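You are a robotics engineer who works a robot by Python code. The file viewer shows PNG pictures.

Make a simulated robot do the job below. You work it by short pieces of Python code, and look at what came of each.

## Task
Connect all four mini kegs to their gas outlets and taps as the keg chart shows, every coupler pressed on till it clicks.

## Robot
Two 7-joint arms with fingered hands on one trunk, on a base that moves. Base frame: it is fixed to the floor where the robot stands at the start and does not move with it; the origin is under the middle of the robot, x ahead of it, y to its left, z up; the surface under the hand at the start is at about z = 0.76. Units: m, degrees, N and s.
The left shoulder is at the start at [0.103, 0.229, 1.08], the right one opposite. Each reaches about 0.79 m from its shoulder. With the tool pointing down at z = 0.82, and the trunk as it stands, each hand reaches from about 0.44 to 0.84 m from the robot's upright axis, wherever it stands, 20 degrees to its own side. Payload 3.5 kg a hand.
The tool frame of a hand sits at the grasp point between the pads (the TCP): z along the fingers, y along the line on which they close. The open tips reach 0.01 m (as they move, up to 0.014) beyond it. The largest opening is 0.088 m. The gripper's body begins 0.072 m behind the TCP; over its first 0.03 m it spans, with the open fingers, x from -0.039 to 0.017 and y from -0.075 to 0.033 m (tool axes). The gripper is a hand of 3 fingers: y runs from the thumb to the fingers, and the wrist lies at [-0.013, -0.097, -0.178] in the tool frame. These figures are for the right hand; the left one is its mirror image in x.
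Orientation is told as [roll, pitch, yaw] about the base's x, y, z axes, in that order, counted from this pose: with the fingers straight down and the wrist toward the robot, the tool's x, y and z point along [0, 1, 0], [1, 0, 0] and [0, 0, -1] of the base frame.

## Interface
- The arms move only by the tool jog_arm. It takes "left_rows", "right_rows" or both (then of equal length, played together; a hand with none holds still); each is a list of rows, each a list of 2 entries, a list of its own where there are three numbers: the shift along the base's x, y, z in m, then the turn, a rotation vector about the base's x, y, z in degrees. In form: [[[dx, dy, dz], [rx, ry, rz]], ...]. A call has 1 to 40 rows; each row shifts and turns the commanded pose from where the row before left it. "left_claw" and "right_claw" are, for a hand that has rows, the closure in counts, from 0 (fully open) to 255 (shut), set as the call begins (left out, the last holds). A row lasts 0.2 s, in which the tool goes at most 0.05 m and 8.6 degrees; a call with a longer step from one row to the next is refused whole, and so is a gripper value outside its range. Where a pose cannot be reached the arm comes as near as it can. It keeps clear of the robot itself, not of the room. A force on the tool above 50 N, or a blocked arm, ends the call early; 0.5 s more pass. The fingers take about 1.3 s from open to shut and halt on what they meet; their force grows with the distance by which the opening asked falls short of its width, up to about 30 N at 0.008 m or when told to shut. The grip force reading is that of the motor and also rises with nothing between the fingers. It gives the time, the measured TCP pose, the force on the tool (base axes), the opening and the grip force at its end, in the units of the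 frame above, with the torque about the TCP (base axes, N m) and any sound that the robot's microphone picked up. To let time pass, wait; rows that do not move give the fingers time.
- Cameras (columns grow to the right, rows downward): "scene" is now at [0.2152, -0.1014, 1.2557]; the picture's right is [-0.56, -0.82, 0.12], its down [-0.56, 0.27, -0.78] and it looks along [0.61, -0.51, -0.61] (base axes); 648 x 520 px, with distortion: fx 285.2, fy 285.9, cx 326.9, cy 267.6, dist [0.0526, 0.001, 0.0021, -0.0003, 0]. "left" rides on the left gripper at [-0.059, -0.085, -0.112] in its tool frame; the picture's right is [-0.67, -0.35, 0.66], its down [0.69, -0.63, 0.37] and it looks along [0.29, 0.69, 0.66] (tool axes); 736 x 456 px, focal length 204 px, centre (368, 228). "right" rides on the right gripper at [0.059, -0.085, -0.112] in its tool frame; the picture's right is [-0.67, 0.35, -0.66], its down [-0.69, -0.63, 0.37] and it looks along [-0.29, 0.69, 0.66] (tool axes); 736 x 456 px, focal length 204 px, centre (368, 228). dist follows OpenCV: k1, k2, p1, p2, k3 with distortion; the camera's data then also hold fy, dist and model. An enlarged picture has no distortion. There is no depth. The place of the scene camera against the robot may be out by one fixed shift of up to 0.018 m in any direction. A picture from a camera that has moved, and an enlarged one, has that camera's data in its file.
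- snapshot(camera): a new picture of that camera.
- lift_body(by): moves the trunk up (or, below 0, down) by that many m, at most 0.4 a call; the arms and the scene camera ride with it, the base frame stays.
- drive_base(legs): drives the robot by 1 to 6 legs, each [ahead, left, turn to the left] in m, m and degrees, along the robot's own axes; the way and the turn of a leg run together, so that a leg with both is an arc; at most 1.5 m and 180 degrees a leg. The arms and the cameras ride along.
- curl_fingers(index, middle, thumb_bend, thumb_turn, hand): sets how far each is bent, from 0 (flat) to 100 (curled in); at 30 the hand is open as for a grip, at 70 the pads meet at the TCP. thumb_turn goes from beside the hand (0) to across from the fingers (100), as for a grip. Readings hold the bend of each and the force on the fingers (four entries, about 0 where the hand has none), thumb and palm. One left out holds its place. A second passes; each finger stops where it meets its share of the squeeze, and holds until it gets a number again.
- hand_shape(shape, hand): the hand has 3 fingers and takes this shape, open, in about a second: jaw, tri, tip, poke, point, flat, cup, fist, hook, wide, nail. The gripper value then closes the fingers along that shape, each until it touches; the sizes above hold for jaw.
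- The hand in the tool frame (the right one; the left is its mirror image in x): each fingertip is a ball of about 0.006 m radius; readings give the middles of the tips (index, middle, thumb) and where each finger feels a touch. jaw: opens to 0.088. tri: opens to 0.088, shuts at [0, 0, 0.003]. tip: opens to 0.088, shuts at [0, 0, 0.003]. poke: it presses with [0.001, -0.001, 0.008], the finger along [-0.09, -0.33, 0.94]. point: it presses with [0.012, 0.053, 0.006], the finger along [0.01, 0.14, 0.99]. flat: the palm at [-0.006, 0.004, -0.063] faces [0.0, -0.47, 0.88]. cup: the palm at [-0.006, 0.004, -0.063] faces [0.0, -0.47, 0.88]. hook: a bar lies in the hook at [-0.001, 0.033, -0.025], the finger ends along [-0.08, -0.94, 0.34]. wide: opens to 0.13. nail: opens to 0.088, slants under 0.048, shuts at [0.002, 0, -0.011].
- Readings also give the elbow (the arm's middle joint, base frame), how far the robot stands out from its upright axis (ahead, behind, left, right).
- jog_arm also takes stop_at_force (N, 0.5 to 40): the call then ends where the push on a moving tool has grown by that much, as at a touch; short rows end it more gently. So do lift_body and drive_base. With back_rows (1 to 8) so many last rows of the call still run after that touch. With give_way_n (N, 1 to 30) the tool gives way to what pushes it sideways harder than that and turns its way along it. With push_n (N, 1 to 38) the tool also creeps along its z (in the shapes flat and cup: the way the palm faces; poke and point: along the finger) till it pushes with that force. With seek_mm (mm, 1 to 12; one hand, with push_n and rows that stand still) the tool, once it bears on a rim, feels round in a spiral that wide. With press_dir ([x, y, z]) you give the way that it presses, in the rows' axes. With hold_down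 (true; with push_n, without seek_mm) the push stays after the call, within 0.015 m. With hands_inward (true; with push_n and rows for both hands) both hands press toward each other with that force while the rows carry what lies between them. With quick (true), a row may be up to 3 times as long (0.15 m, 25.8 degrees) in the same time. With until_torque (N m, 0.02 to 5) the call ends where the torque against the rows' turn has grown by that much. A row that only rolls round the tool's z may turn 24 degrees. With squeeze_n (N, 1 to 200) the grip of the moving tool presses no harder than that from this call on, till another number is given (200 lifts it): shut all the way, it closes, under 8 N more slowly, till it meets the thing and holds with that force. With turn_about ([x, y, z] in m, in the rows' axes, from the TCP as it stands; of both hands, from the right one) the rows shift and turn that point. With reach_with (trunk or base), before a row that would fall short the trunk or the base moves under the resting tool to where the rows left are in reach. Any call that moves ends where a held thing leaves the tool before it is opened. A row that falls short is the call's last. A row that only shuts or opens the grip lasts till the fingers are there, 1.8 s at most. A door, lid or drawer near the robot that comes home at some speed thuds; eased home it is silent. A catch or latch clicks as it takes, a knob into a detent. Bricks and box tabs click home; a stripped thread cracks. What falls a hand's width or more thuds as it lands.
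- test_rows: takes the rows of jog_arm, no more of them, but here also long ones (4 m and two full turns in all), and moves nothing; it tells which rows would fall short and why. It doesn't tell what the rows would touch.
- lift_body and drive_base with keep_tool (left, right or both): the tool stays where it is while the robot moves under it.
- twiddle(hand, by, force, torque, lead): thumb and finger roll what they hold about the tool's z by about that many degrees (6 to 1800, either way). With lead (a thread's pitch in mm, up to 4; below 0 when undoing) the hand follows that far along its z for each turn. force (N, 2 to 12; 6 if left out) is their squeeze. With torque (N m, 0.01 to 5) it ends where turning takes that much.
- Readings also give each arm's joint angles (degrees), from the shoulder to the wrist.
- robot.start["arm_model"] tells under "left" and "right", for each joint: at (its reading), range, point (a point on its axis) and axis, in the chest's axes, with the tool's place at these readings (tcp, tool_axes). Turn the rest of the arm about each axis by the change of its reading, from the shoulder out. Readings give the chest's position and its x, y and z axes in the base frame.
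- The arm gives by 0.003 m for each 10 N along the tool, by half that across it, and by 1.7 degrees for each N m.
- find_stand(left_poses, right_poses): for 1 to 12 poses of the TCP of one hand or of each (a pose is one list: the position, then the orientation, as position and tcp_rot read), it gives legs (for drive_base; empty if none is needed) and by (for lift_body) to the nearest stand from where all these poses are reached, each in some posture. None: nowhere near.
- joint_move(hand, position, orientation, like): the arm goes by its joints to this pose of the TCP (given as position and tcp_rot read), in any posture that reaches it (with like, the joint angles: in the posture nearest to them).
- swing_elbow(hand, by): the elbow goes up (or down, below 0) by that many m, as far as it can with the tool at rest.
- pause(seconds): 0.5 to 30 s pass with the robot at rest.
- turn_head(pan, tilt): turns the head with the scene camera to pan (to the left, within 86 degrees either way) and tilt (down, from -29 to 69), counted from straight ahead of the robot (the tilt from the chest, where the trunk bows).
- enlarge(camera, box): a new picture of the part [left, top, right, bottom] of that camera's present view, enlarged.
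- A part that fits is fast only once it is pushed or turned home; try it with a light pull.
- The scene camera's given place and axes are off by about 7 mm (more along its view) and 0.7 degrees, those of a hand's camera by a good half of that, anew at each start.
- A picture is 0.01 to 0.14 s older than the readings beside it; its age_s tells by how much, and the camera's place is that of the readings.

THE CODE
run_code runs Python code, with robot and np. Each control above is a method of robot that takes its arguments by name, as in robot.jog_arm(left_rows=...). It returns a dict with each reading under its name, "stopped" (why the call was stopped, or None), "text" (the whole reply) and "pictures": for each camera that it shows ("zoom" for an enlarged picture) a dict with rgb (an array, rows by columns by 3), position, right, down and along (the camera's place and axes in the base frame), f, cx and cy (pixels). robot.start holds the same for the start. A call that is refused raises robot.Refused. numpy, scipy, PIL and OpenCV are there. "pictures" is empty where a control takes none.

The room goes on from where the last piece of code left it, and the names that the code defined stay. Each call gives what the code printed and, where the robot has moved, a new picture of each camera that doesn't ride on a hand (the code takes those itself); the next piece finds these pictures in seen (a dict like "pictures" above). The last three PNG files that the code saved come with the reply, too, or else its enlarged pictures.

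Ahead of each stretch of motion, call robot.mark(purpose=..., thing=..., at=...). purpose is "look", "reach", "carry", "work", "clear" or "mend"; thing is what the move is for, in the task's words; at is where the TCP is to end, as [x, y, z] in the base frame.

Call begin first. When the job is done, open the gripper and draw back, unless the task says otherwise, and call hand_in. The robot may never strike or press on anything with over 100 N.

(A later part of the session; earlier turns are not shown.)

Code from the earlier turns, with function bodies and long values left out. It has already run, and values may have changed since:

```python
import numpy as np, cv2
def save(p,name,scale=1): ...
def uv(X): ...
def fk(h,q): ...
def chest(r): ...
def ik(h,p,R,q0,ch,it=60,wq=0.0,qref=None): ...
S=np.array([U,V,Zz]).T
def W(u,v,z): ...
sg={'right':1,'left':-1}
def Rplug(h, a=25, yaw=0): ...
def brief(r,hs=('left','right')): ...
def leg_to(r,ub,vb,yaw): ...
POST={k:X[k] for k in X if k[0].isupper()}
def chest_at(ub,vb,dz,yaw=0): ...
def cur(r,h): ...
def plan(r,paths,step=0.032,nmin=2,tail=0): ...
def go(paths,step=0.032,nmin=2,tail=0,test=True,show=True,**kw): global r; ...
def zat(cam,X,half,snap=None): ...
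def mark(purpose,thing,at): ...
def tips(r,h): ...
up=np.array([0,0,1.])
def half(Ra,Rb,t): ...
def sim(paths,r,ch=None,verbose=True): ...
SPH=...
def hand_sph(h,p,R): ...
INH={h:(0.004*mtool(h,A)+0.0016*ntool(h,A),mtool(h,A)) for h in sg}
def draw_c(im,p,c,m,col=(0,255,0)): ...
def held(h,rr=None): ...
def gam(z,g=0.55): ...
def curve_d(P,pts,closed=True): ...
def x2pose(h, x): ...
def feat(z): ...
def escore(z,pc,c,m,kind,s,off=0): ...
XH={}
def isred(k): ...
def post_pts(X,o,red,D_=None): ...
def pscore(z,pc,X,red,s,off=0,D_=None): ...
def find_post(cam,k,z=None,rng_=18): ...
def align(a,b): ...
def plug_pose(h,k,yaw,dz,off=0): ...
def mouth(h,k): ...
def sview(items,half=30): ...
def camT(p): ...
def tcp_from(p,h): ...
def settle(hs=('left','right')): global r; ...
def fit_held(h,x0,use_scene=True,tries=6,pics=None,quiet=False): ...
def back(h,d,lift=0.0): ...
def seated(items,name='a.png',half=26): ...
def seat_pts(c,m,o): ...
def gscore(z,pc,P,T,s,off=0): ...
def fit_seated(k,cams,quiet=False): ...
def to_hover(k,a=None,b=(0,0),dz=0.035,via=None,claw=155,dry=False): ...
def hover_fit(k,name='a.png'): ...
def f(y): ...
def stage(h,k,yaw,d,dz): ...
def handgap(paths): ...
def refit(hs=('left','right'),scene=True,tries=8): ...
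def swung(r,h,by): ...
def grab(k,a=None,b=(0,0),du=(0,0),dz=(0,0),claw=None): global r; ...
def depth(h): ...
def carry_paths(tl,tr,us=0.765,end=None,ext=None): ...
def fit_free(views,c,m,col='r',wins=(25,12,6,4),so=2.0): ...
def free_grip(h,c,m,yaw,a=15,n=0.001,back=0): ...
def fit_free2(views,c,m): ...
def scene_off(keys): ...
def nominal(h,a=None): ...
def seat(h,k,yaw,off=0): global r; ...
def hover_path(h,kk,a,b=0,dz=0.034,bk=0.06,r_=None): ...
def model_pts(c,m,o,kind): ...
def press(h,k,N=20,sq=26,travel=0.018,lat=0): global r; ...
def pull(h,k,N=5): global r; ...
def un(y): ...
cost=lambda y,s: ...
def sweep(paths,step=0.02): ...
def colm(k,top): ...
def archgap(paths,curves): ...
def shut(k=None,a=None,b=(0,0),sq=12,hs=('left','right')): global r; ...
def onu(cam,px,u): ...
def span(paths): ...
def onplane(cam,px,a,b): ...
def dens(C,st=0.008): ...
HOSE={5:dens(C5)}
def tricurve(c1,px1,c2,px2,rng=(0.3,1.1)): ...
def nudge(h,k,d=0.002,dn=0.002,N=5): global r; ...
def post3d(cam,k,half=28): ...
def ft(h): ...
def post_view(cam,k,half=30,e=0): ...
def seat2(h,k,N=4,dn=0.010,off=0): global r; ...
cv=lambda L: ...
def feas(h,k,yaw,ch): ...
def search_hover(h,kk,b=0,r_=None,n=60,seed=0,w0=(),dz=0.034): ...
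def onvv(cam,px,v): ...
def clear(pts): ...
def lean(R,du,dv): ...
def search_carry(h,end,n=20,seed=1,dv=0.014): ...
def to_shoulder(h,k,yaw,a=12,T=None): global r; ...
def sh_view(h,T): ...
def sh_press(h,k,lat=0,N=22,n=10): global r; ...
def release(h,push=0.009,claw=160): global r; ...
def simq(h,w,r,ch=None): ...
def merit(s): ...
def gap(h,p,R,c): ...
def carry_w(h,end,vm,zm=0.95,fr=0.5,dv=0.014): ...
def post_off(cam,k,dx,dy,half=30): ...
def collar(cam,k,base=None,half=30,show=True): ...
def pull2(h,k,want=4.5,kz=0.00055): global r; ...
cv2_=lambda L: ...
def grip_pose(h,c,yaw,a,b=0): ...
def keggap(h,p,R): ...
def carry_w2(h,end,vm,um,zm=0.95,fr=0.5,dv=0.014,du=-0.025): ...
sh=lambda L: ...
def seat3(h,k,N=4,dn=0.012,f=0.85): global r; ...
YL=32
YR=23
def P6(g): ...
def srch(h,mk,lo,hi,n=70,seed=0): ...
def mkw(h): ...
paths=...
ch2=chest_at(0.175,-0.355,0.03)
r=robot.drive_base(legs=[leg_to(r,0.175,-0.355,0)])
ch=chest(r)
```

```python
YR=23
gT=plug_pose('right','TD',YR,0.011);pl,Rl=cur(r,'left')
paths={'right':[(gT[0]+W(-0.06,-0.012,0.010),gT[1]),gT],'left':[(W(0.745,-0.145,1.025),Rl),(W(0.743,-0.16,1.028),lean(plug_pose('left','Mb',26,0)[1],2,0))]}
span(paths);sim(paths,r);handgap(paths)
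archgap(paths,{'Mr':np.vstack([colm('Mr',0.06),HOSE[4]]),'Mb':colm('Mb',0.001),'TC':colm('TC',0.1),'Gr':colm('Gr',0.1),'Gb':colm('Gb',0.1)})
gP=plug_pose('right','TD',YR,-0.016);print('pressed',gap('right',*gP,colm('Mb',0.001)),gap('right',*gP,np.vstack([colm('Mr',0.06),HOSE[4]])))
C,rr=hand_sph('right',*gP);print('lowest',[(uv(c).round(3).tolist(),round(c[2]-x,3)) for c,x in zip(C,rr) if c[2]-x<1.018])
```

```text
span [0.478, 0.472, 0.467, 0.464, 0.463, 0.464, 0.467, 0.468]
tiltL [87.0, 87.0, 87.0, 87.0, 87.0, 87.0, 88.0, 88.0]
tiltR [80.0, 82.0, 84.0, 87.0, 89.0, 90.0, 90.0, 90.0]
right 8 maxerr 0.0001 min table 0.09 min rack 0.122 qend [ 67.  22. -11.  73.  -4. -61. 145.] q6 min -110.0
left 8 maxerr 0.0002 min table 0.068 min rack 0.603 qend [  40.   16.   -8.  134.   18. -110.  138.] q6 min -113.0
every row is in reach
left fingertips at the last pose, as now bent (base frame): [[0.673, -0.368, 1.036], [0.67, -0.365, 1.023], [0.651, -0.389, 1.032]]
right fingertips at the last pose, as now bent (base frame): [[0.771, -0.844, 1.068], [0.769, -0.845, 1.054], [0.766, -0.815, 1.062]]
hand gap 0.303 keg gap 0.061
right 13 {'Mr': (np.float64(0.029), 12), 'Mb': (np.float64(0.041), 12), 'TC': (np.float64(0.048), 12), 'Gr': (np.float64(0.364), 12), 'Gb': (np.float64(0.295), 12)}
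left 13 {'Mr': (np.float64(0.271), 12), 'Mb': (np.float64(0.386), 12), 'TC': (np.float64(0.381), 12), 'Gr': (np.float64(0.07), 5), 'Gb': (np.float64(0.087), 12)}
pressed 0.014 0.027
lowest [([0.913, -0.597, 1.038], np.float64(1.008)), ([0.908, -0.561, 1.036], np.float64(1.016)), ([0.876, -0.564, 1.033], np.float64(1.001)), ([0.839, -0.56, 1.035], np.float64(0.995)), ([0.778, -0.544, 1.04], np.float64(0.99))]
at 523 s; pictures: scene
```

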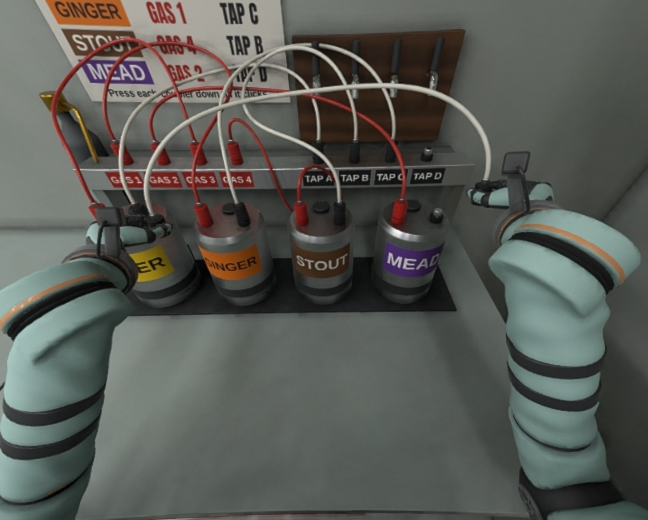

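```python
paths['left']=[(W(0.750,-0.140,1.035),Rl),(W(0.752,-0.155,1.045),lean(plug_pose('left','Mb',26,0)[1],2,0))]
go(paths,step=0.028,tail=1);settle();ch=chest(r)
print(clear(fk('right',r['right_joint angles'])[2]@ch[1].T+ch[0]))
h='right';refit(('right',));depth(h)
save(collar('right','TD'),'a.png');print(mouth(h,'TD'))
```

```text
t 526.1 stopped None base [0.0581, -0.3925, -17.3] chest [0.0972, -0.4056, 1.09]
  right uvz [ 0.9795 -0.5658  1.0618] rot [82.9, -1.9, -84.3] F [-0.3, 0.1, 0.1] open 0.0172 gf 7.6 elb [ 0.533 -0.638  0.949] q [66.6, 21.8, -10.5, 72.7, -4.9, -59.7, 144.7]
  left uvz [ 0.7518 -0.1559  1.0493] rot [-71.0, -1.4, 46.4] F [-0.8, 0.1, -0.5] open 0.0176 gf 10.2 elb [ 0.443 -0.07   0.846] q [43.1, 15.5, -5.0, 132.1, 20.8, -111.6, 136.5]
   err right [-0.6 -2.4  1.3] 0.1
   err left [-0.2 -0.9  4.3] 0.4
   out [0.821, 0.238, 0.347, 0.352] {}
(np.float64(0.18), np.float64(0.138))
right in hand mm [-3.3 -0.5 -0.2] tilt [9.6 1.3] off [-4. -3.] score -73.3 tipdist [15.6 15.3 16. ] along [-8.2  6.2 -3.3]
     mouths [(np.float64(-73.3), [-16.8, -0.2, 2.1], [10.0, 1.0]), (np.float64(-70.5), [-16.8, -1.6, 1.2], [8.0, -1.0]), (np.float64(-69.2), [-16.9, -1.1, 1.3], [8.0, -1.0])]
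     [4.2, 2.2, 0.1, 0.1, 6.4, 0.0]
    right tips beyond the axis, mm (index, middle, thumb) [5.  2.5 3.7]
TD collar px (8, 0) score 9.1 offset [-0.5 -0.5 -0.4]
(array([ 0.5, -2. , 12.6]), array([ 3.4, -1.9]))
at 526 s; pictures: scene, r.png, a.png
```

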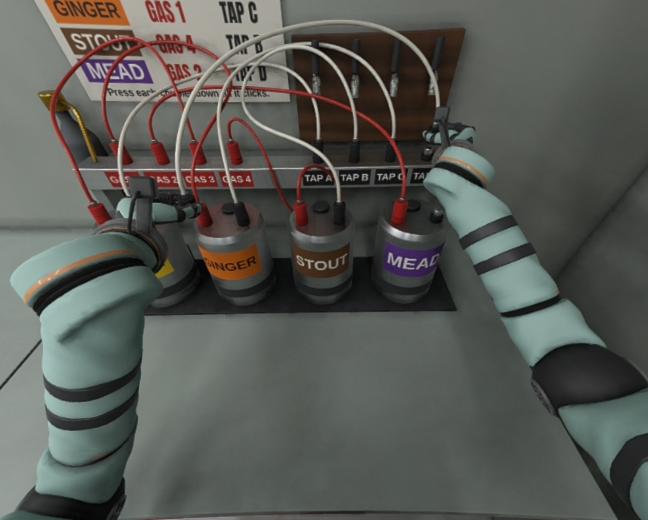

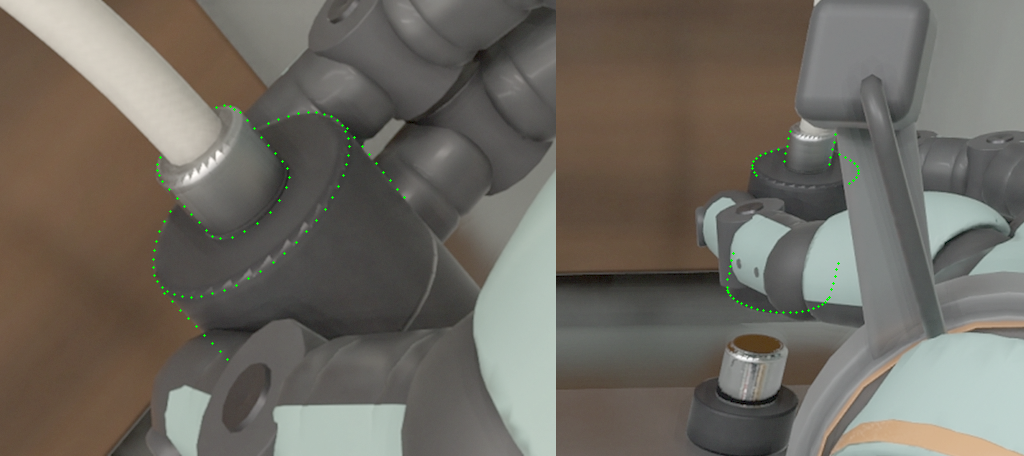

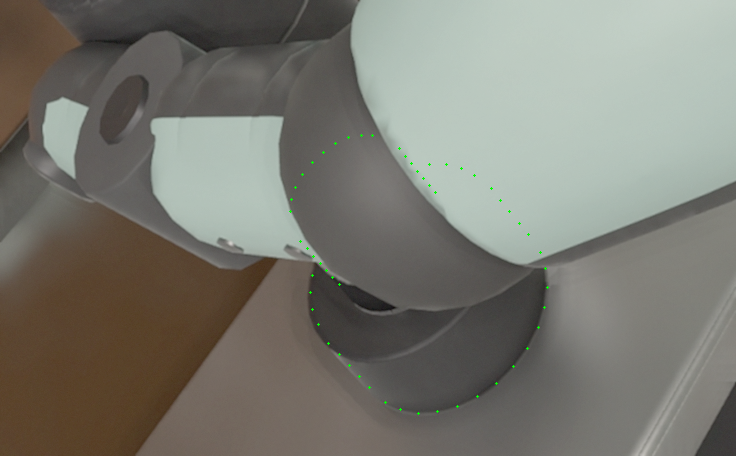

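```python
print(XH['right'])
XH['right']=np.array([-0.0033,-0.0007,-0.0005,8.5,0.0]);INH['right']=x2pose('right',XH['right']);print(mouth(h,'TD'))
mark('work','TAP D coupler',plug_pose(h,'TD',YR,-0.011)[0])
seat3('right','TD')
refit(('right',));print(mouth(h,'TD'));depth(h)
```

```text
[-0.0033 -0.0005 -0.0002  9.6036  1.3263]
(array([-0.2, -1.8, 12.6]), array([ 1.8, -1.1]))
seat TD 528.0 stopped in row 7 (ri None ('F', array([-0.2, -0.1, -0.1]), 'M', array([0.  , 0.02, 0.  ])) [6.4, 2.8, 0.0, 0.0, 9.2, 0.1] mouth (array([ 0.4,  0.6, -6. ]), array([ 0.4, -0.3]))
right in hand mm [-2.7 -0.5 -0.6] tilt [ 8.8 -4.7] off [ 1. -2.] score -67.1 tipdist [14.4 15.1 14.8] along [-8.8  5.3 -1.3]
     mouths [(np.float64(-67.1), [-16.2, -1.6, 1.5], [9.0, -5.0]), (np.float64(-66.6), [-16.2, -1.2, 3.0], [11.0, -5.0]), (np.float64(-66.4), [-16.3, -1.2, 1.9], [9.0, -5.0])]
     [6.4, 2.8, 0.0, 0.0, 9.2, 0.1]
(array([ 0.1,  1.5, -5.4]), array([-1.1,  4.1]))
    right tips beyond the axis, mm (index, middle, thumb) [5.1 2.6 2.7]
at 528 s; pictures: scene, r.png
```

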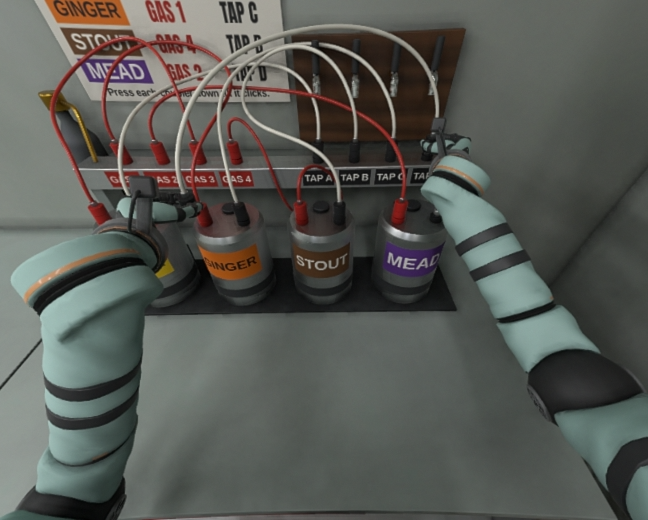

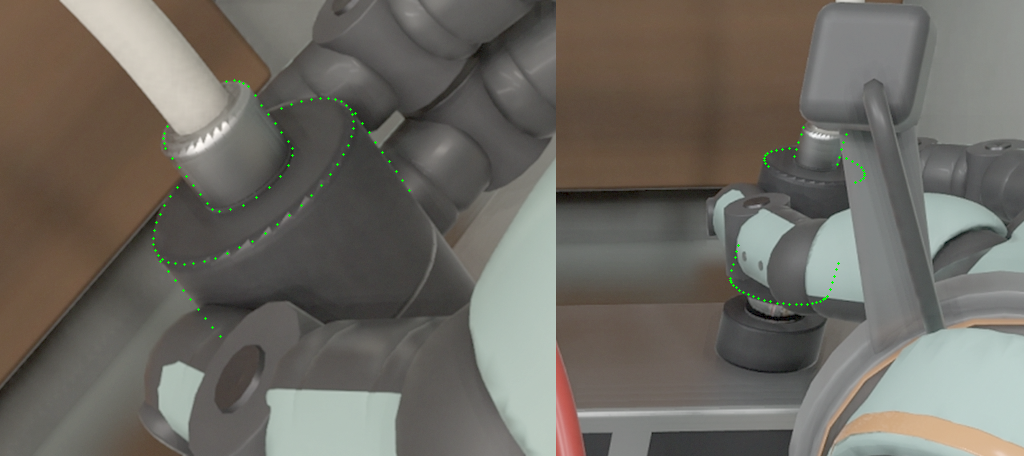

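```python
hd=press(h,'TD',N=21,sq=26,travel=0.030,lat=W(-0.0003,0.0010,-0.001))
refit(('right',));print(mouth(h,'TD'));depth(h)
```

```text
press TD stopped in row 11 (right hand): the force on the tool change HEARD snap F [6.2, 0.4, 8.4] [15.3, 13.5, 0.0, 0.0, 21.7, 0.0] 0.0155
  mouth (array([  2.4,   3.3, -18.6]), array([-0.2,  4.1]))
right in hand mm [-1.   0.6  0.8] tilt [-11.3  -4.4] off [-6. -1.] score -34.8 tipdist [12.8 13.1 12.5] along [-7.8  6.9 -7.3]
     mouths [(np.float64(-34.8), [-14.4, -0.5, -1.8], [-11.0, -4.0]), (np.float64(-32.4), [-15.6, 0.4, -3.0], [6.0, -0.0]), (np.float64(-29.9), [-17.5, 0.5, 0.2], [-1.0, -0.0])]
     [15.3, 13.5, 0.0, 0.0, 21.7, 0.0]
(array([ -0. ,   1. , -16.4]), array([-18.3,  -4. ]))
    right tips beyond the axis, mm (index, middle, thumb) [ 0.1  3.8 -1.6]
at 531 s; pictures: scene, r.png
```

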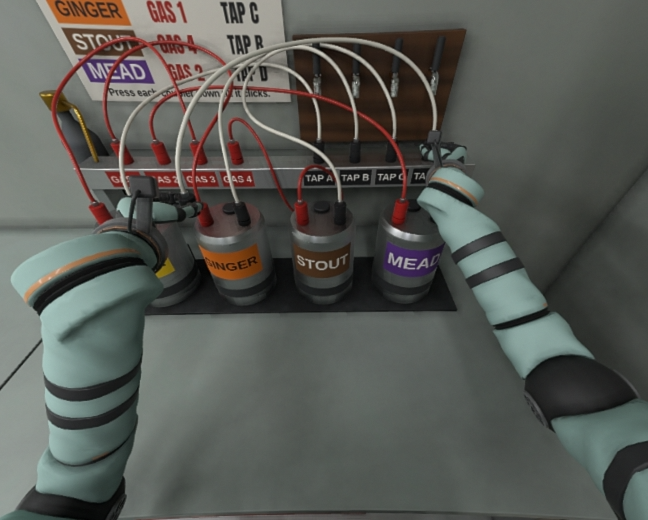

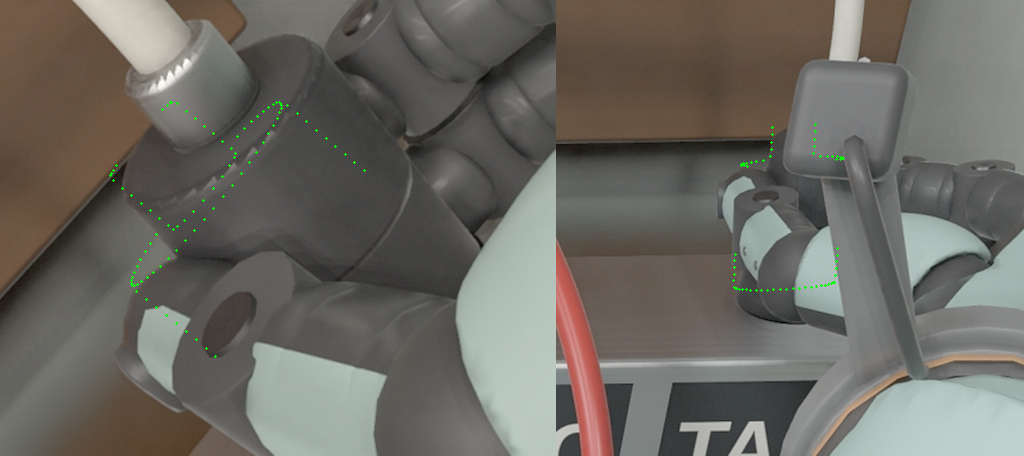

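```python
XH['right']=np.array([0.003,0.0,0.0,8.5,-3.0]);refit(('right',));print(mouth(h,'TD'))
d=pull2(h,'TD',want=6)
refit(('right',));print(mouth(h,'TD'))
refit(('left',));depth('left')
```

```text
right in hand mm [3.5 0.9 1.1] tilt [-3.9 -6.6] off [-1.  3.] score -34.0 tipdist [12.7 13.3 12.5] along [-3.7 11.4 -2.4]
     mouths [(np.float64(-34.0), [-10.1, -0.7, 0.2], [-4.0, -7.0]), (np.float64(-32.8), [-10.4, -1.1, 0.7], [-4.0, -9.0]), (np.float64(-32.1), [-10.9, 0.7, 2.5], [5.0, -1.0])]
     [15.3, 13.5, 0.0, 0.0, 21.7, 0.0]
(array([  2.2,   2.3, -12.4]), array([-12.5,   0.9]))
pull 7.9 mm ('F', array([ 3.5,  6.5, -6.1]), 'M', array([ 0.06, -0.01,  0.03])) None (array([  1.6,   3.8, -10.6]), array([-13.3,   0.8]))
right in hand mm [4.8 0.5 5.5] tilt [-14.4  -8.1] off [-25.   6.] score -44.6 tipdist [11.5 12.8 11.8] along [-5.  13.1  2.3]
     mouths [(np.float64(-44.6), [-8.4, -1.4, 2.1], [-14.0, -8.0]), (np.float64(-41.0), [-8.3, -1.3, 2.0], [-7.0, -9.0]), (np.float64(-37.4), [-8.6, -1.2, 0.4], [-8.0, -7.0])]
     [13.2, 11.3, 0.0, 0.0, 20.6, 0.0]
(array([ 3.3,  5.3, -9.2]), array([-23. ,  -1.7]))
left in hand mm [ 2.6  0.1 -0.8] tilt [17.3 -0.6] off [-0.  3.] score -73.3 tipdist [14.8 13.6 17.4] along [-5.7  7.3 -2.4]
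     mouths [(np.float64(-73.3), [15.7, 0.0, 3.3], [17.0, -1.0]), (np.float64(-72.8), [15.4, -0.8, 3.0], [17.0, -2.0]), (np.float64(-72.8), [15.4, -0.2, 3.6], [18.0, -1.0])]
     [5.3, 4.0, 0.0, 0.0, 9.1, 0.0]
    left tips beyond the axis, mm (index, middle, thumb) [5.5 2.4 4.5]
at 536 s; pictures: scene, r.png, l.png
```

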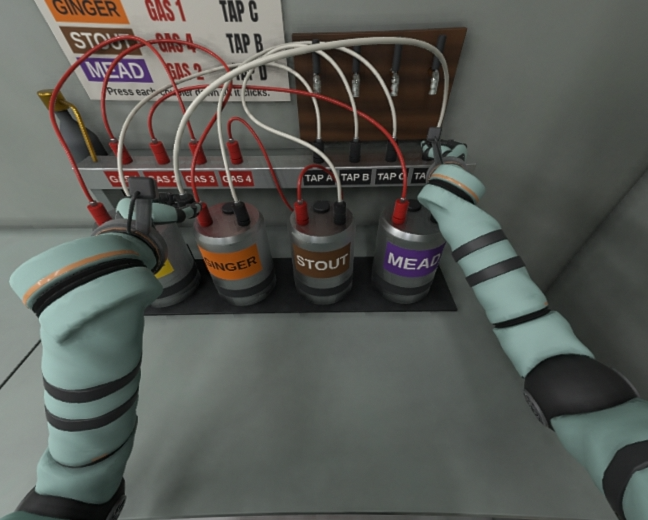

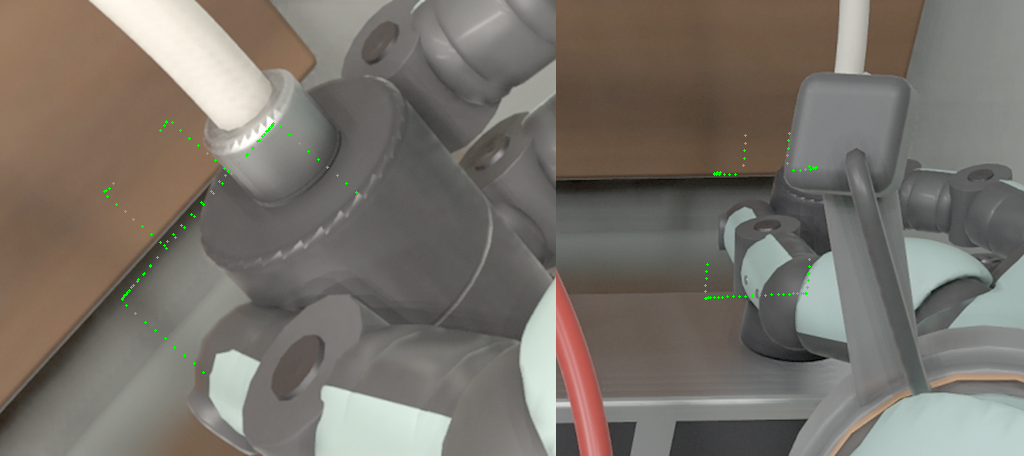

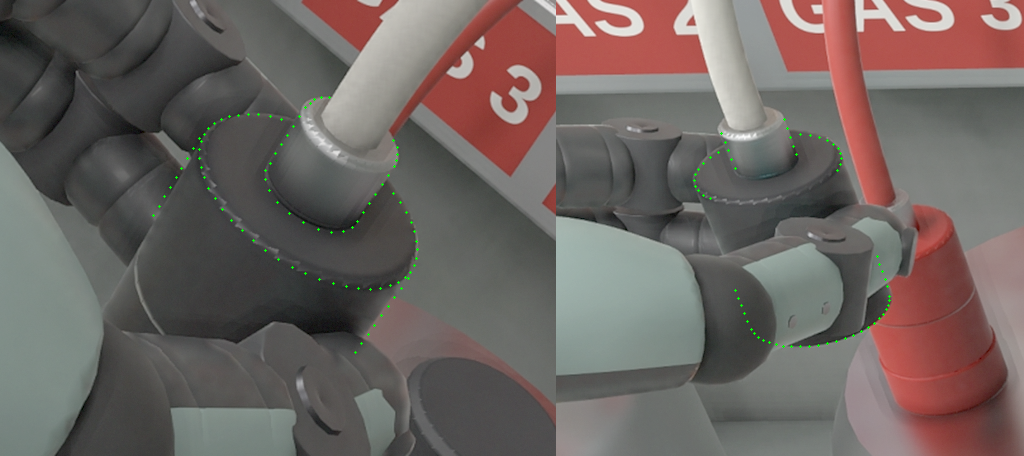

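```python
r=robot.jog_arm(right_rows=[[[0.0007,0.0012,-0.004],[0,0,0]]]*2);print(ft('right'),r.get('heard'))
mark('clear','TAP D coupler',W(0.88,-0.72,1.10))
r=robot.jog_arm(right_rows=[[[0,0,0.004],[0,0,0]]],right_claw=155,squeeze_n=12);settle();print(ft('right'),r['right_finger forces'],r['right_opening'],r['left_finger forces'])
brief(r)
z1=zat('right',POST['TD']+0.004*up,45);save(gam(z1,0.6),'a.png')
```

```text
('F', array([ 9.2,  2.5, 11.7]), 'M', array([-0.19, -0.07,  0.05])) None
('F', array([2. , 2.1, 3.2]), 'M', array([-0.05, -0.06,  0.02])) [0.9, 10.7, 0.1, 0.0, 1.2, 0.1] 0.0169 [5.2, 4.3, 0.0, 0.0, 9.7, 0.1]
t 537.0 stopped None base [0.0581, -0.3925, -17.4] chest [0.0971, -0.4052, 1.0894]
  left uvz [ 0.7508 -0.1565  1.0487] rot [-71.13446160992626, -1.427850051584994, 46.48028061137407] F [0.8, 0.8, -0.4] open 0.0187 gf 10.0 elb [ 0.44  -0.069  0.849] q [43.1, 15.5, -5.0, 132.0, 20.7, -111.4, 136.5]
  right uvz [ 0.9784 -0.5613  1.03  ] rot [82.10823819460656, -0.7983758204353144, -83.91598790335561] F [2.5, 1.4, 3.2] open 0.0169 gf 0.1 elb [ 0.527 -0.633  0.932] q [64.4, 19.4, -9.6, 71.1, -8.5, -56.7, 145.1]
at 538 s; pictures: scene, a.png
```

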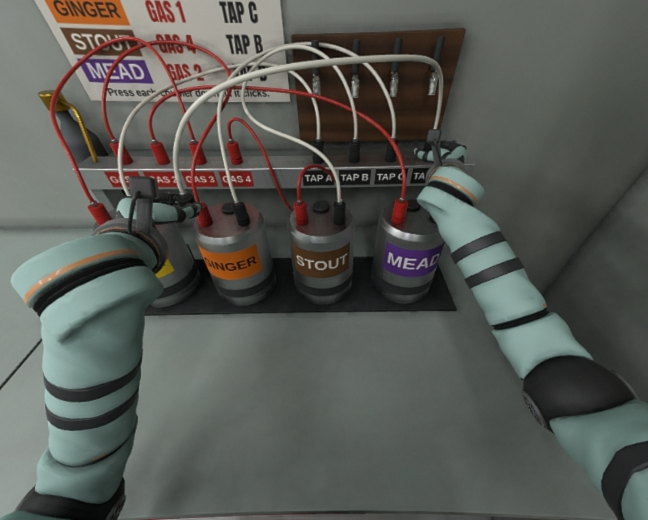

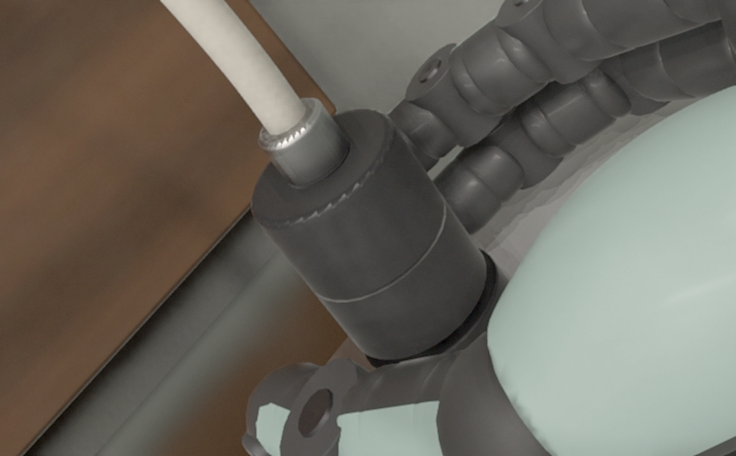

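```python
print(r['right_bend'],r['right_fingertips'],r['right_touch'])
print([(S.T@(t-POST['TD'])*1000).round(1) for t in tips(r,'right')])
z2=zat('scene',POST['TD']+0.004*up,40);z1=zat('right',POST['TD']+W(-0.02,-0.02,0.0),90);save(np.hstack([gam(z1,0.6),cv2.resize(gam(z2,0.7),(568,456))]),'a.png')
```

```text
[60.0, 66.0, 63.0, 95.0] [[0.0054, 0.0174, 0.0042], [-0.0092, 0.0118, 0.0032], [0.0096, -0.0117, 0.0008]] [[0.0047, 0.0144, 0.0002], [-0.0092, 0.0116, 0.0016], [0.009, -0.0067, -0.0016]]
[array([ 11.7, -11.4,   2.7]), array([  6.8,  -7.7, -11.7]), array([-2.4, 14.2,  6.9])]
at 538 s; pictures: a.png
```

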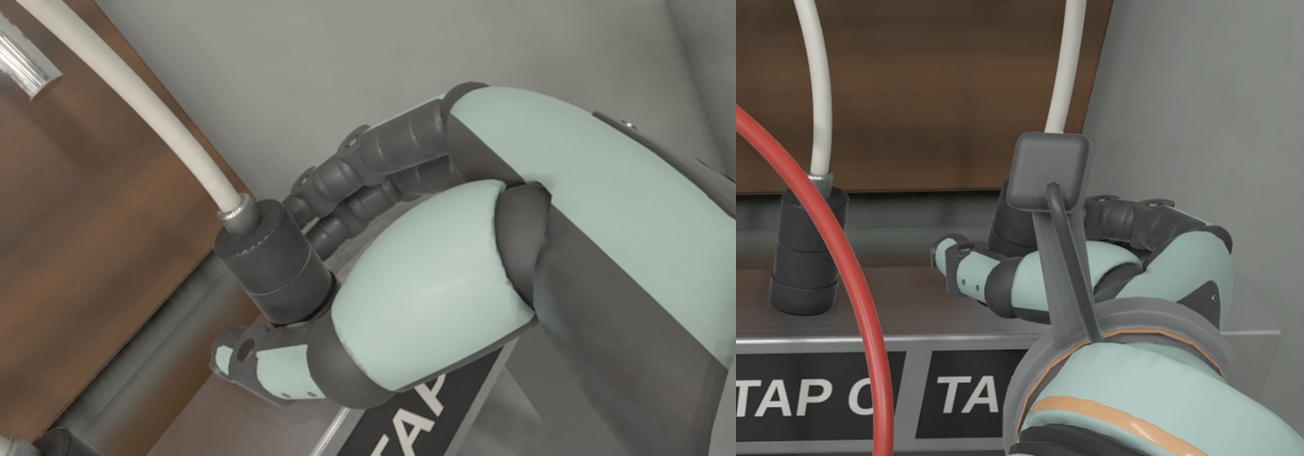

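```python
r=robot.pause(seconds=0.5);settle()
print(r['right_bend'],r['right_finger forces'],r['right_fingertips'],ft('right'),r['right_opening'])
print([(S.T@(t-POST['TD'])*1000).round(1) for t in tips(r,'right')]);print(r['left_finger forces'])
save(fit_seated('TD',['right']),'a.png')
gM=plug_pose('left','Mb',YL,0.011);print(uv(gM[0]))
```

```text
[55.0, 54.0, 55.0, 100.0] [0.1, 0.0, 0.0, 0.1, 0.0, 0.0] [[0.005, 0.0233, 0.0029], [-0.0087, 0.0228, 0.003], [0.0005, -0.0244, 0.0035]] ('F', array([-0.1, -0.4, -0.4]), 'M', array([ 0.  , -0.04,  0.05])) 0.0345
[array([ 14.1, -16.2,   1.8]), array([ 12.3, -16.6, -11.8]), array([-4.8, 27.5, -3.2])]
[5.3, 3.7, 0.1, 0.0, 9.4, 0.0]
TD mouth mm [ -0.6   0.6 -10.9] top leans (u,v) deg [-3.9 -2.4] offs [array([-22.,  -8.])]
[ 0.8392 -0.5598  1.0055]
at 538 s; pictures: scene, a.png
```

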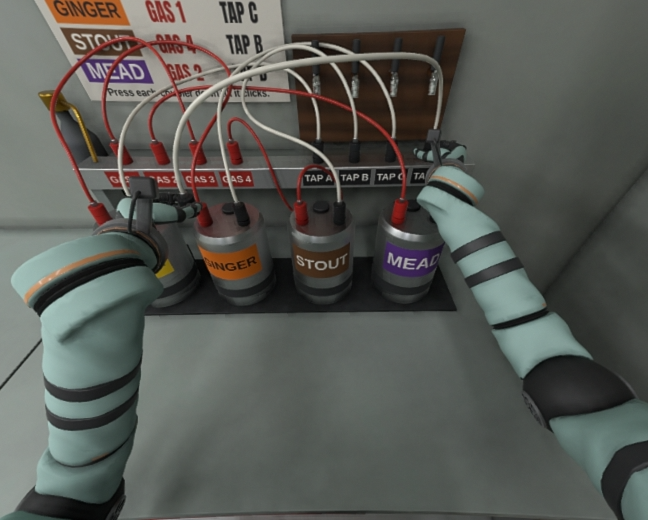

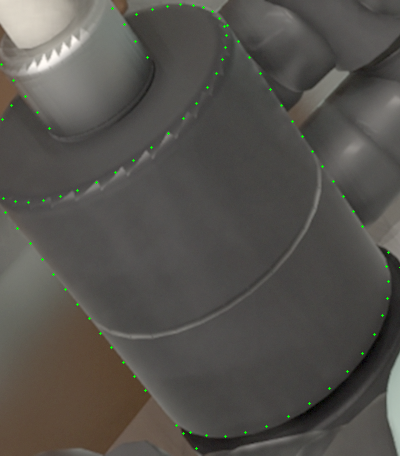

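```python
ch=chest(r)
pl,Rl=cur(r,'left');gM=plug_pose('left','Mb',YL,0.011)
wL=[(W(0.755,-0.40,1.045),half(Rl,gM[1],0.6)),(W(0.785,-0.545,1.028),gM[1]),gM]
print({k:np.round(v,3).tolist() for k,v in simq('left',wL,r).items()})
print(robot.test_rows(**plan(r,{'left':wL+[plug_pose('left','Mb',YL,-0.02)]}))['text'][:600])
q=np.array(r['left_joint angles'])
for g_ in wL:
    for i in range(3): q,e,er,ptsL=ik('left',g_[0],g_[1],q,ch)
def links(pts): return np.vstack([np.linspace(pts[1],pts[3],8),np.linspace(pts[3],pts[5],10)])
LL=links(ptsL);CL,rL=hand_sph('left',*gM);ALL=np.vstack([LL,CL]);AR=np.r_[np.full(len(LL),0.05),rL]
pr,Rr=cur(r,'right');b1=(pr-0.04*Rr[:,2]+0.012*up+0.004*Rr[:,1]*-1,Rr)
rg=np.random.default_rng(0);res=[]
for i in range(70):
    a=rg.uniform([0.80,-0.78,1.05,0,0],[0.93,-0.64,1.22,25,20]);g_=(W(*a[:3]),Rplug('right',a[4],a[3]))
    s_=simq('right',[b1,g_],r);pts=fk('right',s_['q'])[2]@ch[1].T+ch[0];RL=links(pts);CR,rR=hand_sph('right',*g_)
    d=(np.linalg.norm(np.vstack([RL,CR])[:,None]-ALL[None],axis=2)-np.r_[np.full(len(RL),0.05),rR][:,None]-AR[None]).min()
    res.append((min(s_['rack']-0.07,0.06)+min(d,0.06)-5*s_['err']-0.05*np.linalg.norm(g_[0]-pr),a,d,s_))
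res.sort(key=lambda x:-x[0])
for x in res[:6]: print(round(x[0],3),x[1].round(3),round(x[2],3),{k:np.round(v,3).tolist() for k,v in x[3].items()})
```

```text
{'err': 0.002, 'table': 0.081, 'rack': 0.297, 'q': [83.455, -20.901, -26.16, 48.439, -17.447, -86.049, 169.535], 'q6': -117.608, 'q7': 169.535, 'q2': 0.135, 'q4': 132.667}
left hand would fall short: row 12, 13, 14, 15, 16 (row 12: the arm would meet the other arm; short by 0.027 m and 0.0 degrees; the last pose is in reach with the trunk moved by -0.1 m; with reach_with the robot looks for a place from which the rows are in reach)
left fingertips at the last pose, as now bent (base frame): [[0.65, -0.777, 0.978], [0.648, -0.773, 0.965], [0.626, -0.795, 0.973]]
0.081 [ 0.875 -0.752  1.187 12.221 19.774] 0.056 {'err': 0.0, 'table': 0.143, 'rack': 0.109, 'q': [71.059, 32.58, 15.347, 92.364, 26.008, -102.053, 122.762], 'q6': -102.249, 'q7': 143.072, 'q2': 32.58, 'q4': 102.169}
0.08 [ 0.918 -0.774  1.19  10.385 16.596] 0.066 {'err': 0.0, 'table': 0.145, 'rack': 0.104, 'q': [73.841, 36.368, 11.143, 79.48, 20.417, -87.399, 123.418], 'q6': -90.584, 'q7': 143.158, 'q2': 36.368, 'q4': 96.641}
0.078 [ 0.855 -0.693  1.219 23.724  9.201] 0.056 {'err': 0.0, 'table': 0.141, 'rack': 0.106, 'q': [68.258, 32.575, 14.069, 101.971, 34.523, -96.965, 125.302], 'q6': -96.965, 'q7': 143.149, 'q2': 32.575, 'q4': 106.372}
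0.077 [ 0.822 -0.725  1.205 14.035 11.567] 0.049 {'err': 0.0, 'table': 0.136, 'rack': 0.114, 'q': [66.342, 28.176, 18.204, 109.236, 27.876, -107.536, 126.368], 'q6': -107.536, 'q7': 143.05, 'q2': 28.176, 'q4': 111.399}
0.075 [ 0.906 -0.686  1.213 23.143 14.965] 0.043 {'err': 0.0, 'table': 0.146, 'rack': 0.114, 'q': [74.986, 32.993, 9.492, 87.578, 30.939, -92.46, 122.182], 'q6': -92.46, 'q7': 143.024, 'q2': 32.993, 'q4': 97.309}
0.075 [ 0.81  -0.746  1.148  9.855 19.84 ] 0.048 {'err': 0.0, 'table': 0.135, 'rack': 0.111, 'q': [61.125, 25.778, 19.858, 111.936, 26.572, -113.548, 124.804], 'q6': -113.548, 'q7': 143.084, 'q2': 25.778, 'q4': 112.708}
at 538 s; pictures: scene
```

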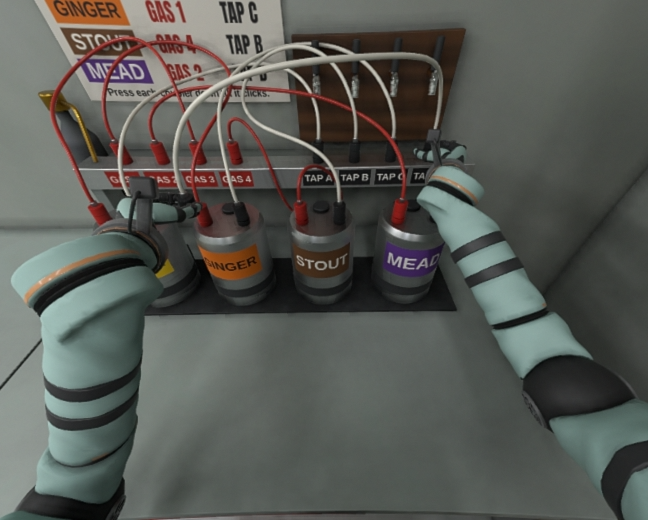

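```python
rg=np.random.default_rng(1);res=[]
for i in range(80):
    a=rg.uniform([0.68,-0.76,1.05,-10,0],[0.82,-0.64,1.22,20,20]);g_=(W(*a[:3]),Rplug('right',a[4],a[3]))
    s_=simq('right',[b1,g_],r);pts=fk('right',s_['q'])[2]@ch[1].T+ch[0];RL=links(pts);CR,rR=hand_sph('right',*g_)
    d=(np.linalg.norm(np.vstack([RL,CR])[:,None]-ALL[None],axis=2)-np.r_[np.full(len(RL),0.05),rR][:,None]-AR[None]).min()
    res.append((1.5*min(s_['rack']-0.07,0.065)+min(d,0.055)-5*s_['err']-0.03*np.linalg.norm(g_[0]-pr)-0.001*max(0,s_['q4']-130),a,d,s_))
res.sort(key=lambda x:-x[0])
for x in res[:6]: print(round(x[0],3),x[1].round(3),round(x[2],3),{k:np.round(v,3).tolist() for k,v in x[3].items()})
```

```text
0.123 [ 0.719 -0.734  1.159 14.152 19.273] 0.062 {'err': 0.0, 'table': 0.124, 'rack': 0.123, 'q': [62.417, 18.479, 30.104, 131.284, 41.635, -136.677, 123.177], 'q6': -136.677, 'q7': 143.028, 'q2': 19.839, 'q4': 131.284}
0.122 [ 0.739 -0.747  1.158  1.413 14.506] 0.045 {'err': 0.0, 'table': 0.122, 'rack': 0.129, 'q': [59.197, 18.49, 22.017, 127.399, 18.35, -122.271, 126.173], 'q6': -122.271, 'q7': 143.053, 'q2': 18.49, 'q4': 127.399}
0.116 [ 0.74  -0.745  1.214 10.739 16.661] 0.042 {'err': 0.0, 'table': 0.131, 'rack': 0.127, 'q': [71.427, 21.833, 28.609, 122.59, 34.949, -133.718, 122.512], 'q6': -133.718, 'q7': 143.126, 'q2': 21.833, 'q4': 123.389}
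0.113 [ 0.718 -0.759  1.16  11.597 16.711] 0.081 {'err': 0.0, 'table': 0.121, 'rack': 0.116, 'q': [59.293, 21.961, 31.421, 130.567, 40.331, -130.504, 123.052], 'q6': -130.504, 'q7': 143.12, 'q2': 21.961, 'q4': 130.567}
0.111 [ 0.719 -0.694  1.145  4.97   8.489] 0.04 {'err': 0.0, 'table': 0.108, 'rack': 0.129, 'q': [53.321, 13.134, 14.82, 136.301, 13.346, -118.828, 129.862], 'q6': -118.828, 'q7': 143.132, 'q2': 18.169, 'q4': 136.301}
0.111 [ 0.689 -0.749  1.214 12.601  6.757] 0.073 {'err': 0.0, 'table': 0.118, 'rack': 0.119, 'q': [65.432, 21.682, 33.753, 135.478, 43.239, -133.526, 125.888], 'q6': -133.526, 'q7': 143.135, 'q2': 21.682, 'q4': 135.478}
at 538 s; pictures: none, as the robot has not moved
```

```python
pr,Rr=cur(r,'right');pl,Rl=cur(r,'left')
b1=(pr-0.04*Rr[:,2]+0.012*up+0.004*Rr[:,1],Rr);park=(W(0.735,-0.735,1.155),Rplug('right',16,8))
mid=(W(0.815,-0.675,1.11),half(Rr,park[1],0.6))
paths={'right':[b1,mid],'left':[(pl+W(0,-0.03,0.001),Rl),(W(0.752,-0.30,1.05),half(Rl,gM[1],0.4))]}
sim(paths,r);handgap(paths)
archgap(paths,{'Mr':np.vstack([colm('Mr',0.06),HOSE[4]]),'Mb':colm('Mb',0.001),'Sr':colm('Sr',0.1),'Sb':colm('Sb',0.1),'Gb':colm('Gb',0.1)})
go(paths,step=0.028);settle();ch=chest(r)
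print(clear(fk('right',r['right_joint angles'])[2]@ch[1].T+ch[0]),r['left_finger forces'])
print({k:np.round(v,3).tolist() for k,v in simq('right',[park],r).items()})
```

```text
right 8 maxerr 0.0001 min table 0.125 min rack 0.112 qend [  53.   22.   10.  118.   18. -102.  132.] q6 min -102.0
left 8 maxerr 0.0002 min table 0.081 min rack 0.481 qend [  52.    2.  -23.  122.    6. -117.  146.] q6 min -117.0
every row is in reach
left fingertips at the last pose, as now bent (base frame): [[0.644, -0.503, 1.054], [0.641, -0.499, 1.04], [0.62, -0.522, 1.049]]
right fingertips at the last pose, as now bent (base frame): [[0.58, -0.91, 1.114], [0.577, -0.91, 1.1], [0.581, -0.863, 1.109]]
hand gap 0.22 keg gap 0.042
right 13 {'Mr': (np.float64(0.028), 0), 'Mb': (np.float64(0.016), 0), 'Sr': (np.float64(0.19), 0), 'Sb': (np.float64(0.123), 0), 'Gb': (np.float64(0.297), 0)}
left 13 {'Mr': (np.float64(0.177), 12), 'Mb': (np.float64(0.257), 12), 'Sr': (np.float64(0.066), 12), 'Sb': (np.float64(0.098), 12), 'Gb': (np.float64(0.064), 4)}
t 541.2 stopped None base [0.0581, -0.3925, -17.3] chest [0.0961, -0.4058, 1.09]
  right uvz [ 0.8154 -0.6741  1.1102] rot [77.2, 0.4, -93.6] F [0.4, 0.4, 0.5] open 0.0345 gf 0.0 elb [ 0.486 -0.673  0.894] q [52.4, 21.9, 9.3, 116.6, 17.6, -101.4, 132.9]
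  left uvz [ 0.7538 -0.2982  1.0504] rot [-71.7, -0.9, 44.2] F [-0.1, 0.6, -0.4] open 0.0188 gf 10.2 elb [ 0.463 -0.16   0.86 ] q [51.3, 1.6, -22.2, 121.1, 4.7, -115.0, 145.5]
   err right [0.4 0.9 0.2] 0.6
   err left [1.8 1.8 0.4] 0.2
   out [0.66, 0.238, 0.305, 0.378] {}
(np.float64(0.124), np.float64(0.111)) [5.0, 3.5, 0.1, 0.0, 9.0, 0.0]
{'err': 0.0, 'table': 0.128, 'rack': 0.113, 'q': [58.577, 20.38, 23.165, 129.264, 29.769, -126.959, 127.441], 'q6': -126.959, 'q7': 131.814, 'q2': 21.042, 'q4': 129.264}
at 541 s; pictures: scene
```

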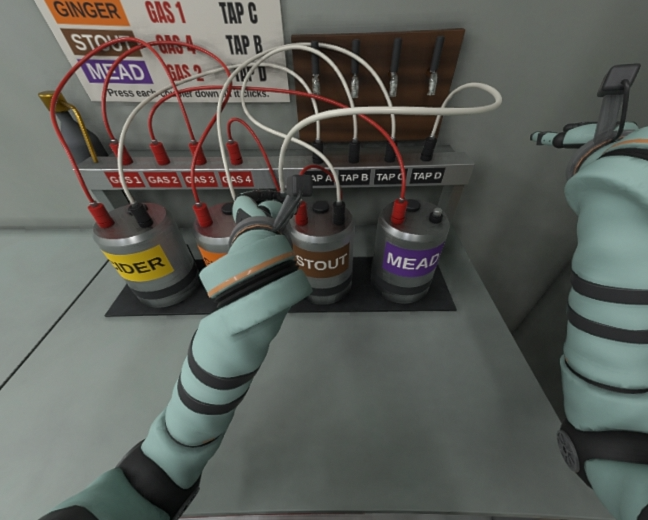

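```python
refit(('left',));depth('left')
pl,Rl=cur(r,'left');gM=plug_pose('left','Mb',YL,0.011)
wL=[(W(0.760,-0.46,1.04),half(Rl,gM[1],0.7)),(W(0.79,-0.55,1.025),gM[1]),gM]
pr,Rr=cur(r,'right')
paths={'left':wL,'right':[(0.3*pr+0.7*park[0],half(Rr,park[1],0.7)),park,park]}
try:
    sim(paths,r);handgap(paths)
except Exception as e: print(e)
archgap({'left':wL},{'Mr':np.vstack([colm('Mr',0.06),HOSE[4]]),'Sr':colm('Sr',0.1),'Sb':colm('Sb',0.1)})
print(robot.test_rows(**plan(r,{'left':wL+[plug_pose('left','Mb',YL,-0.02)],'right':[park]}))['text'][:600])
```

```text
left in hand mm [ 2.5  0.6 -0.3] tilt [21.4 -0.8] off [-3. -0.] score -68.5 tipdist [15.4 15.6 15.8] along [-5.9  7.9 -0.8]
     mouths [(np.float64(-68.5), [15.2, 0.4, 4.7], [21.0, -1.0]), (np.float64(-68.2), [15.3, 0.5, 4.8], [21.0, -1.0]), (np.float64(-68.0), [15.1, -0.1, 4.0], [21.0, -1.0])]
     [5.0, 3.5, 0.1, 0.0, 9.0, 0.0]
    left tips beyond the axis, mm (index, middle, thumb) [6.1 0.3 2.9]
left 12 maxerr 0.0002 min table 0.098 min rack 0.297 qend [ 87. -20. -28.  45. -10. -90. 170.] q6 min -117.0
right 12 maxerr 0.0003 min table 0.127 min rack 0.113 qend [  59.   20.   23.  129.   30. -127.  127.] q6 min -127.0
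left hand would fall short: row 10 (row 10: the arm would meet the robot's body; short by 0.022 m and 0.0 degrees; no clear posture reaches the last pose from here; it does with the base 0.0 m ahead and -0.1 to the left; it does with the tool turned by [-3.0, 4.0, -14.0] degrees about the base axes; with reach_with the robot looks for a place from which the rows are in reach)
left fingertips at th
hand gap 0.061 keg gap 0.039
left 18 {'Mr': (np.float64(0.006), 17), 'Sr': (np.float64(0.064), 1), 'Sb': (np.float64(0.065), 7)}
left hand would fall short: row 10, 12, 13 (row 10: the arm would meet the robot's body; short by 0.027 m and 0.0 degrees; the last pose is in reach with the trunk moved by -0.1 m; with reach_with the robot looks for a place from which the rows are in reach)
left fingertips at the last pose, as now bent (base frame): [[0.649, -0.779, 0.977], [0.646, -0.774, 0.964], [0.624, -0.796, 0.972]]
right fingertips at the last pose, as now bent (base frame): [[0.484, -0.943, 1.158], [0.48, -0.942, 1.144], [0.49, -0.896, 1.153]]
at 541 s; pictures: scene, l.png
```

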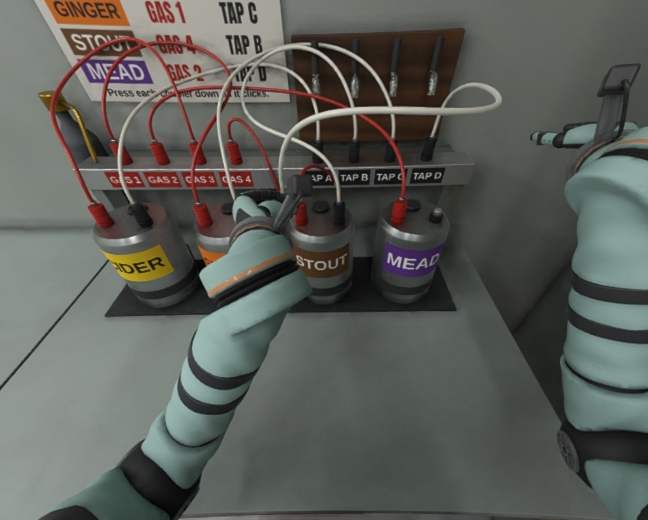

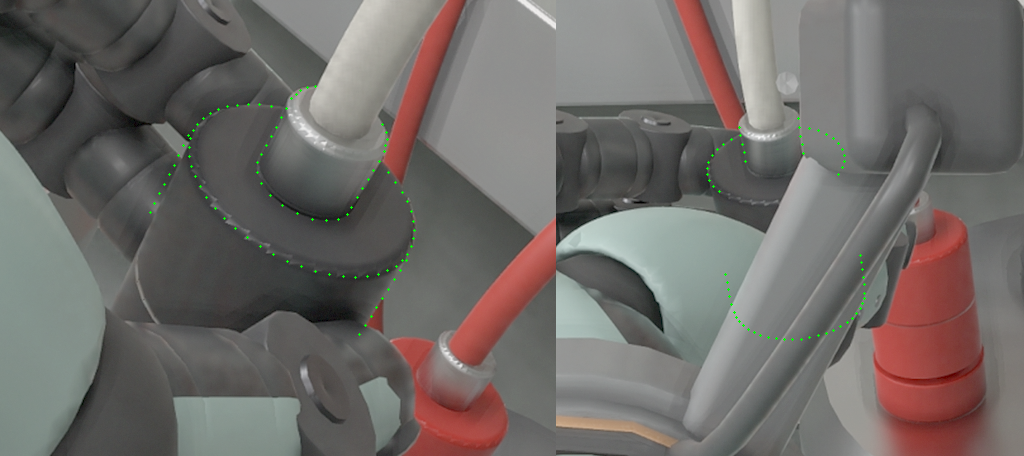

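```python
for yaw in (32,36,40,44):
    g1=plug_pose('left','Mb',yaw,0.011);g2=plug_pose('left','Mb',yaw,-0.018)
    w=[(W(0.765,-0.45,1.04),half(Rl,g1[1],0.7)),(W(0.80,-0.535,1.025),g1[1]),g1,g2]
    print(yaw,gap('left',*g2,colm('Mr',0.03))-0.0075,robot.test_rows(**plan(r,{'left':w,'right':[park]}))['text'].split('\n')[0][:330])
    print('   ',robot.find_stand(left_poses=[P6(g1),P6(g2)])['text'].replace('\n',' '))
```

```text
32 -0.0014999999999999996 left hand would fall short: row 10, 11, 12 (row 10: the arm would meet the robot's body; short by 0.03 m and 0.0 degrees; the last pose is in reach with the trunk moved by -0.1 m; with reach_with the robot looks for a place from which the rows are in reach)
    legs: [[0.0, -0.15, 0.0]] by: 0.0
36 -0.0045 every row is in reach
    legs: [[0.0, -0.15, 0.0]] by: 0.0
40 -0.0075 every row is in reach
    legs: [[0.0, -0.15, 0.0]] by: 0.0
44 -0.010499999999999999 every row is in reach
    legs: [[0.0, -0.075, 0.0]] by: -0.1
at 541 s; pictures: scene
```

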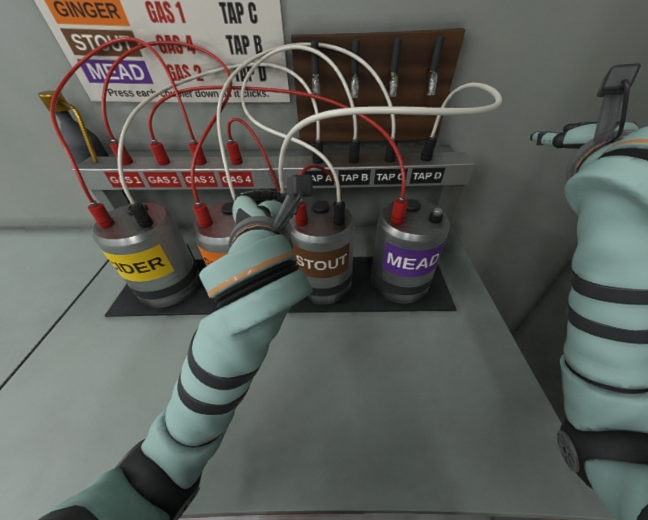

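```python
print(SPH.round(3))
for yaw in (32,36):
    g2=plug_pose('left','Mb',yaw,-0.018);C,rr=hand_sph('left',*g2);c=colm('Mr',0.02)
    print(yaw,((np.linalg.norm(C[:,None]-c[None],axis=2).min(1)-rr-0.0115)*1000).round())
print(r['chest position'],uv(np.array(r['chest position'])),uv(chest_at(0.1722,-0.3576,0.03)[0]))
for dz in (0.03,-0.02,-0.05,-0.07):
    ch2=chest_at(0.1722,-0.3576,dz)
    for hh,g_,q in(('left',plug_pose('left','Mb',32,-0.018),[87,-20,-28,45,-10,-90,168]),('left',(W(0.795,-0.52,1.03),gM[1]),[70,-15,-28,80,-10,-90,160]),('right',park,[59,20,23,129,30,-127,127])):
        q=np.array(q,float)
        for i in range(3): q,e,er,pts=ik(hh,g_[0],g_[1],q,ch2)
        print(dz,hh,round(e,4),q.round(),np.round(clear(pts),3))
```

```text
[[ 0.     0.017  0.003  0.008]
 [ 0.    -0.017  0.003  0.008]
 [ 0.     0.035 -0.02   0.014]
 [ 0.     0.035 -0.048  0.016]
 [ 0.    -0.035 -0.035  0.014]
 [-0.005  0.005 -0.075  0.03 ]
 [-0.005 -0.03  -0.065  0.02 ]
 [-0.011 -0.04  -0.095  0.032]
 [-0.013 -0.058 -0.128  0.04 ]
 [-0.013 -0.097 -0.178  0.05 ]
 [ 0.059 -0.085 -0.112  0.02 ]
 [ 0.03  -0.075 -0.125  0.014]]
32 [ 40.  68.   6.  -1.  70.  24.  62.  71.  96. 148. 141. 137.]
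36 [ 41.  67.   7.  -5.  68.  19.  59.  67.  92. 143. 138. 133.]
[0.0961, -0.4058, 1.09] [ 0.2124 -0.3589  1.09  ] [ 0.2093 -0.3805  1.0915]
0.03 left 0.0 [ 81. -17. -30.  52. -12. -89. 169.] [0.211 0.324]
0.03 left 0.0001 [  71.  -18.  -26.   78.  -11. -102.  157.] [0.172 0.32 ]
0.03 right 0.0 [  61.   19.   19.  129.   27. -129.  129.] [0.147 0.111]
-0.02 left 0.0 [ 86. -18. -25.  60.  -9. -97. 164.] [0.164 0.324]
-0.02 left 0.0 [  80.  -20.  -20.   82.   -9. -109.  153.] [0.137 0.32 ]
-0.02 right 0.0 [  77.   19.   23.  128.   31. -141.  127.] [0.146 0.129]
-0.05 left 0.0001 [  91.  -18.  -22.   63.   -8. -101.  162.] [0.14  0.324]
-0.05 left 0.0002 [  87.  -19.  -20.   83.   -3. -116.  155.] [0.124 0.32 ]
-0.05 right 0.0002 [  86.   20.   25.  126.   32. -147.  127.] [0.149 0.135]
-0.07 left 0.0 [  94.  -19.  -20.   64.   -7. -104.  160.] [0.126 0.324]
-0.07 left 0.0 [  91.  -19.  -17.   83.   -2. -118.  154.] [0.114 0.32 ]
-0.07 right 0.0 [  92.   20.   26.  124.   33. -150.  126.] [0.153 0.139]
at 541 s; pictures: none, as the robot has not moved
```

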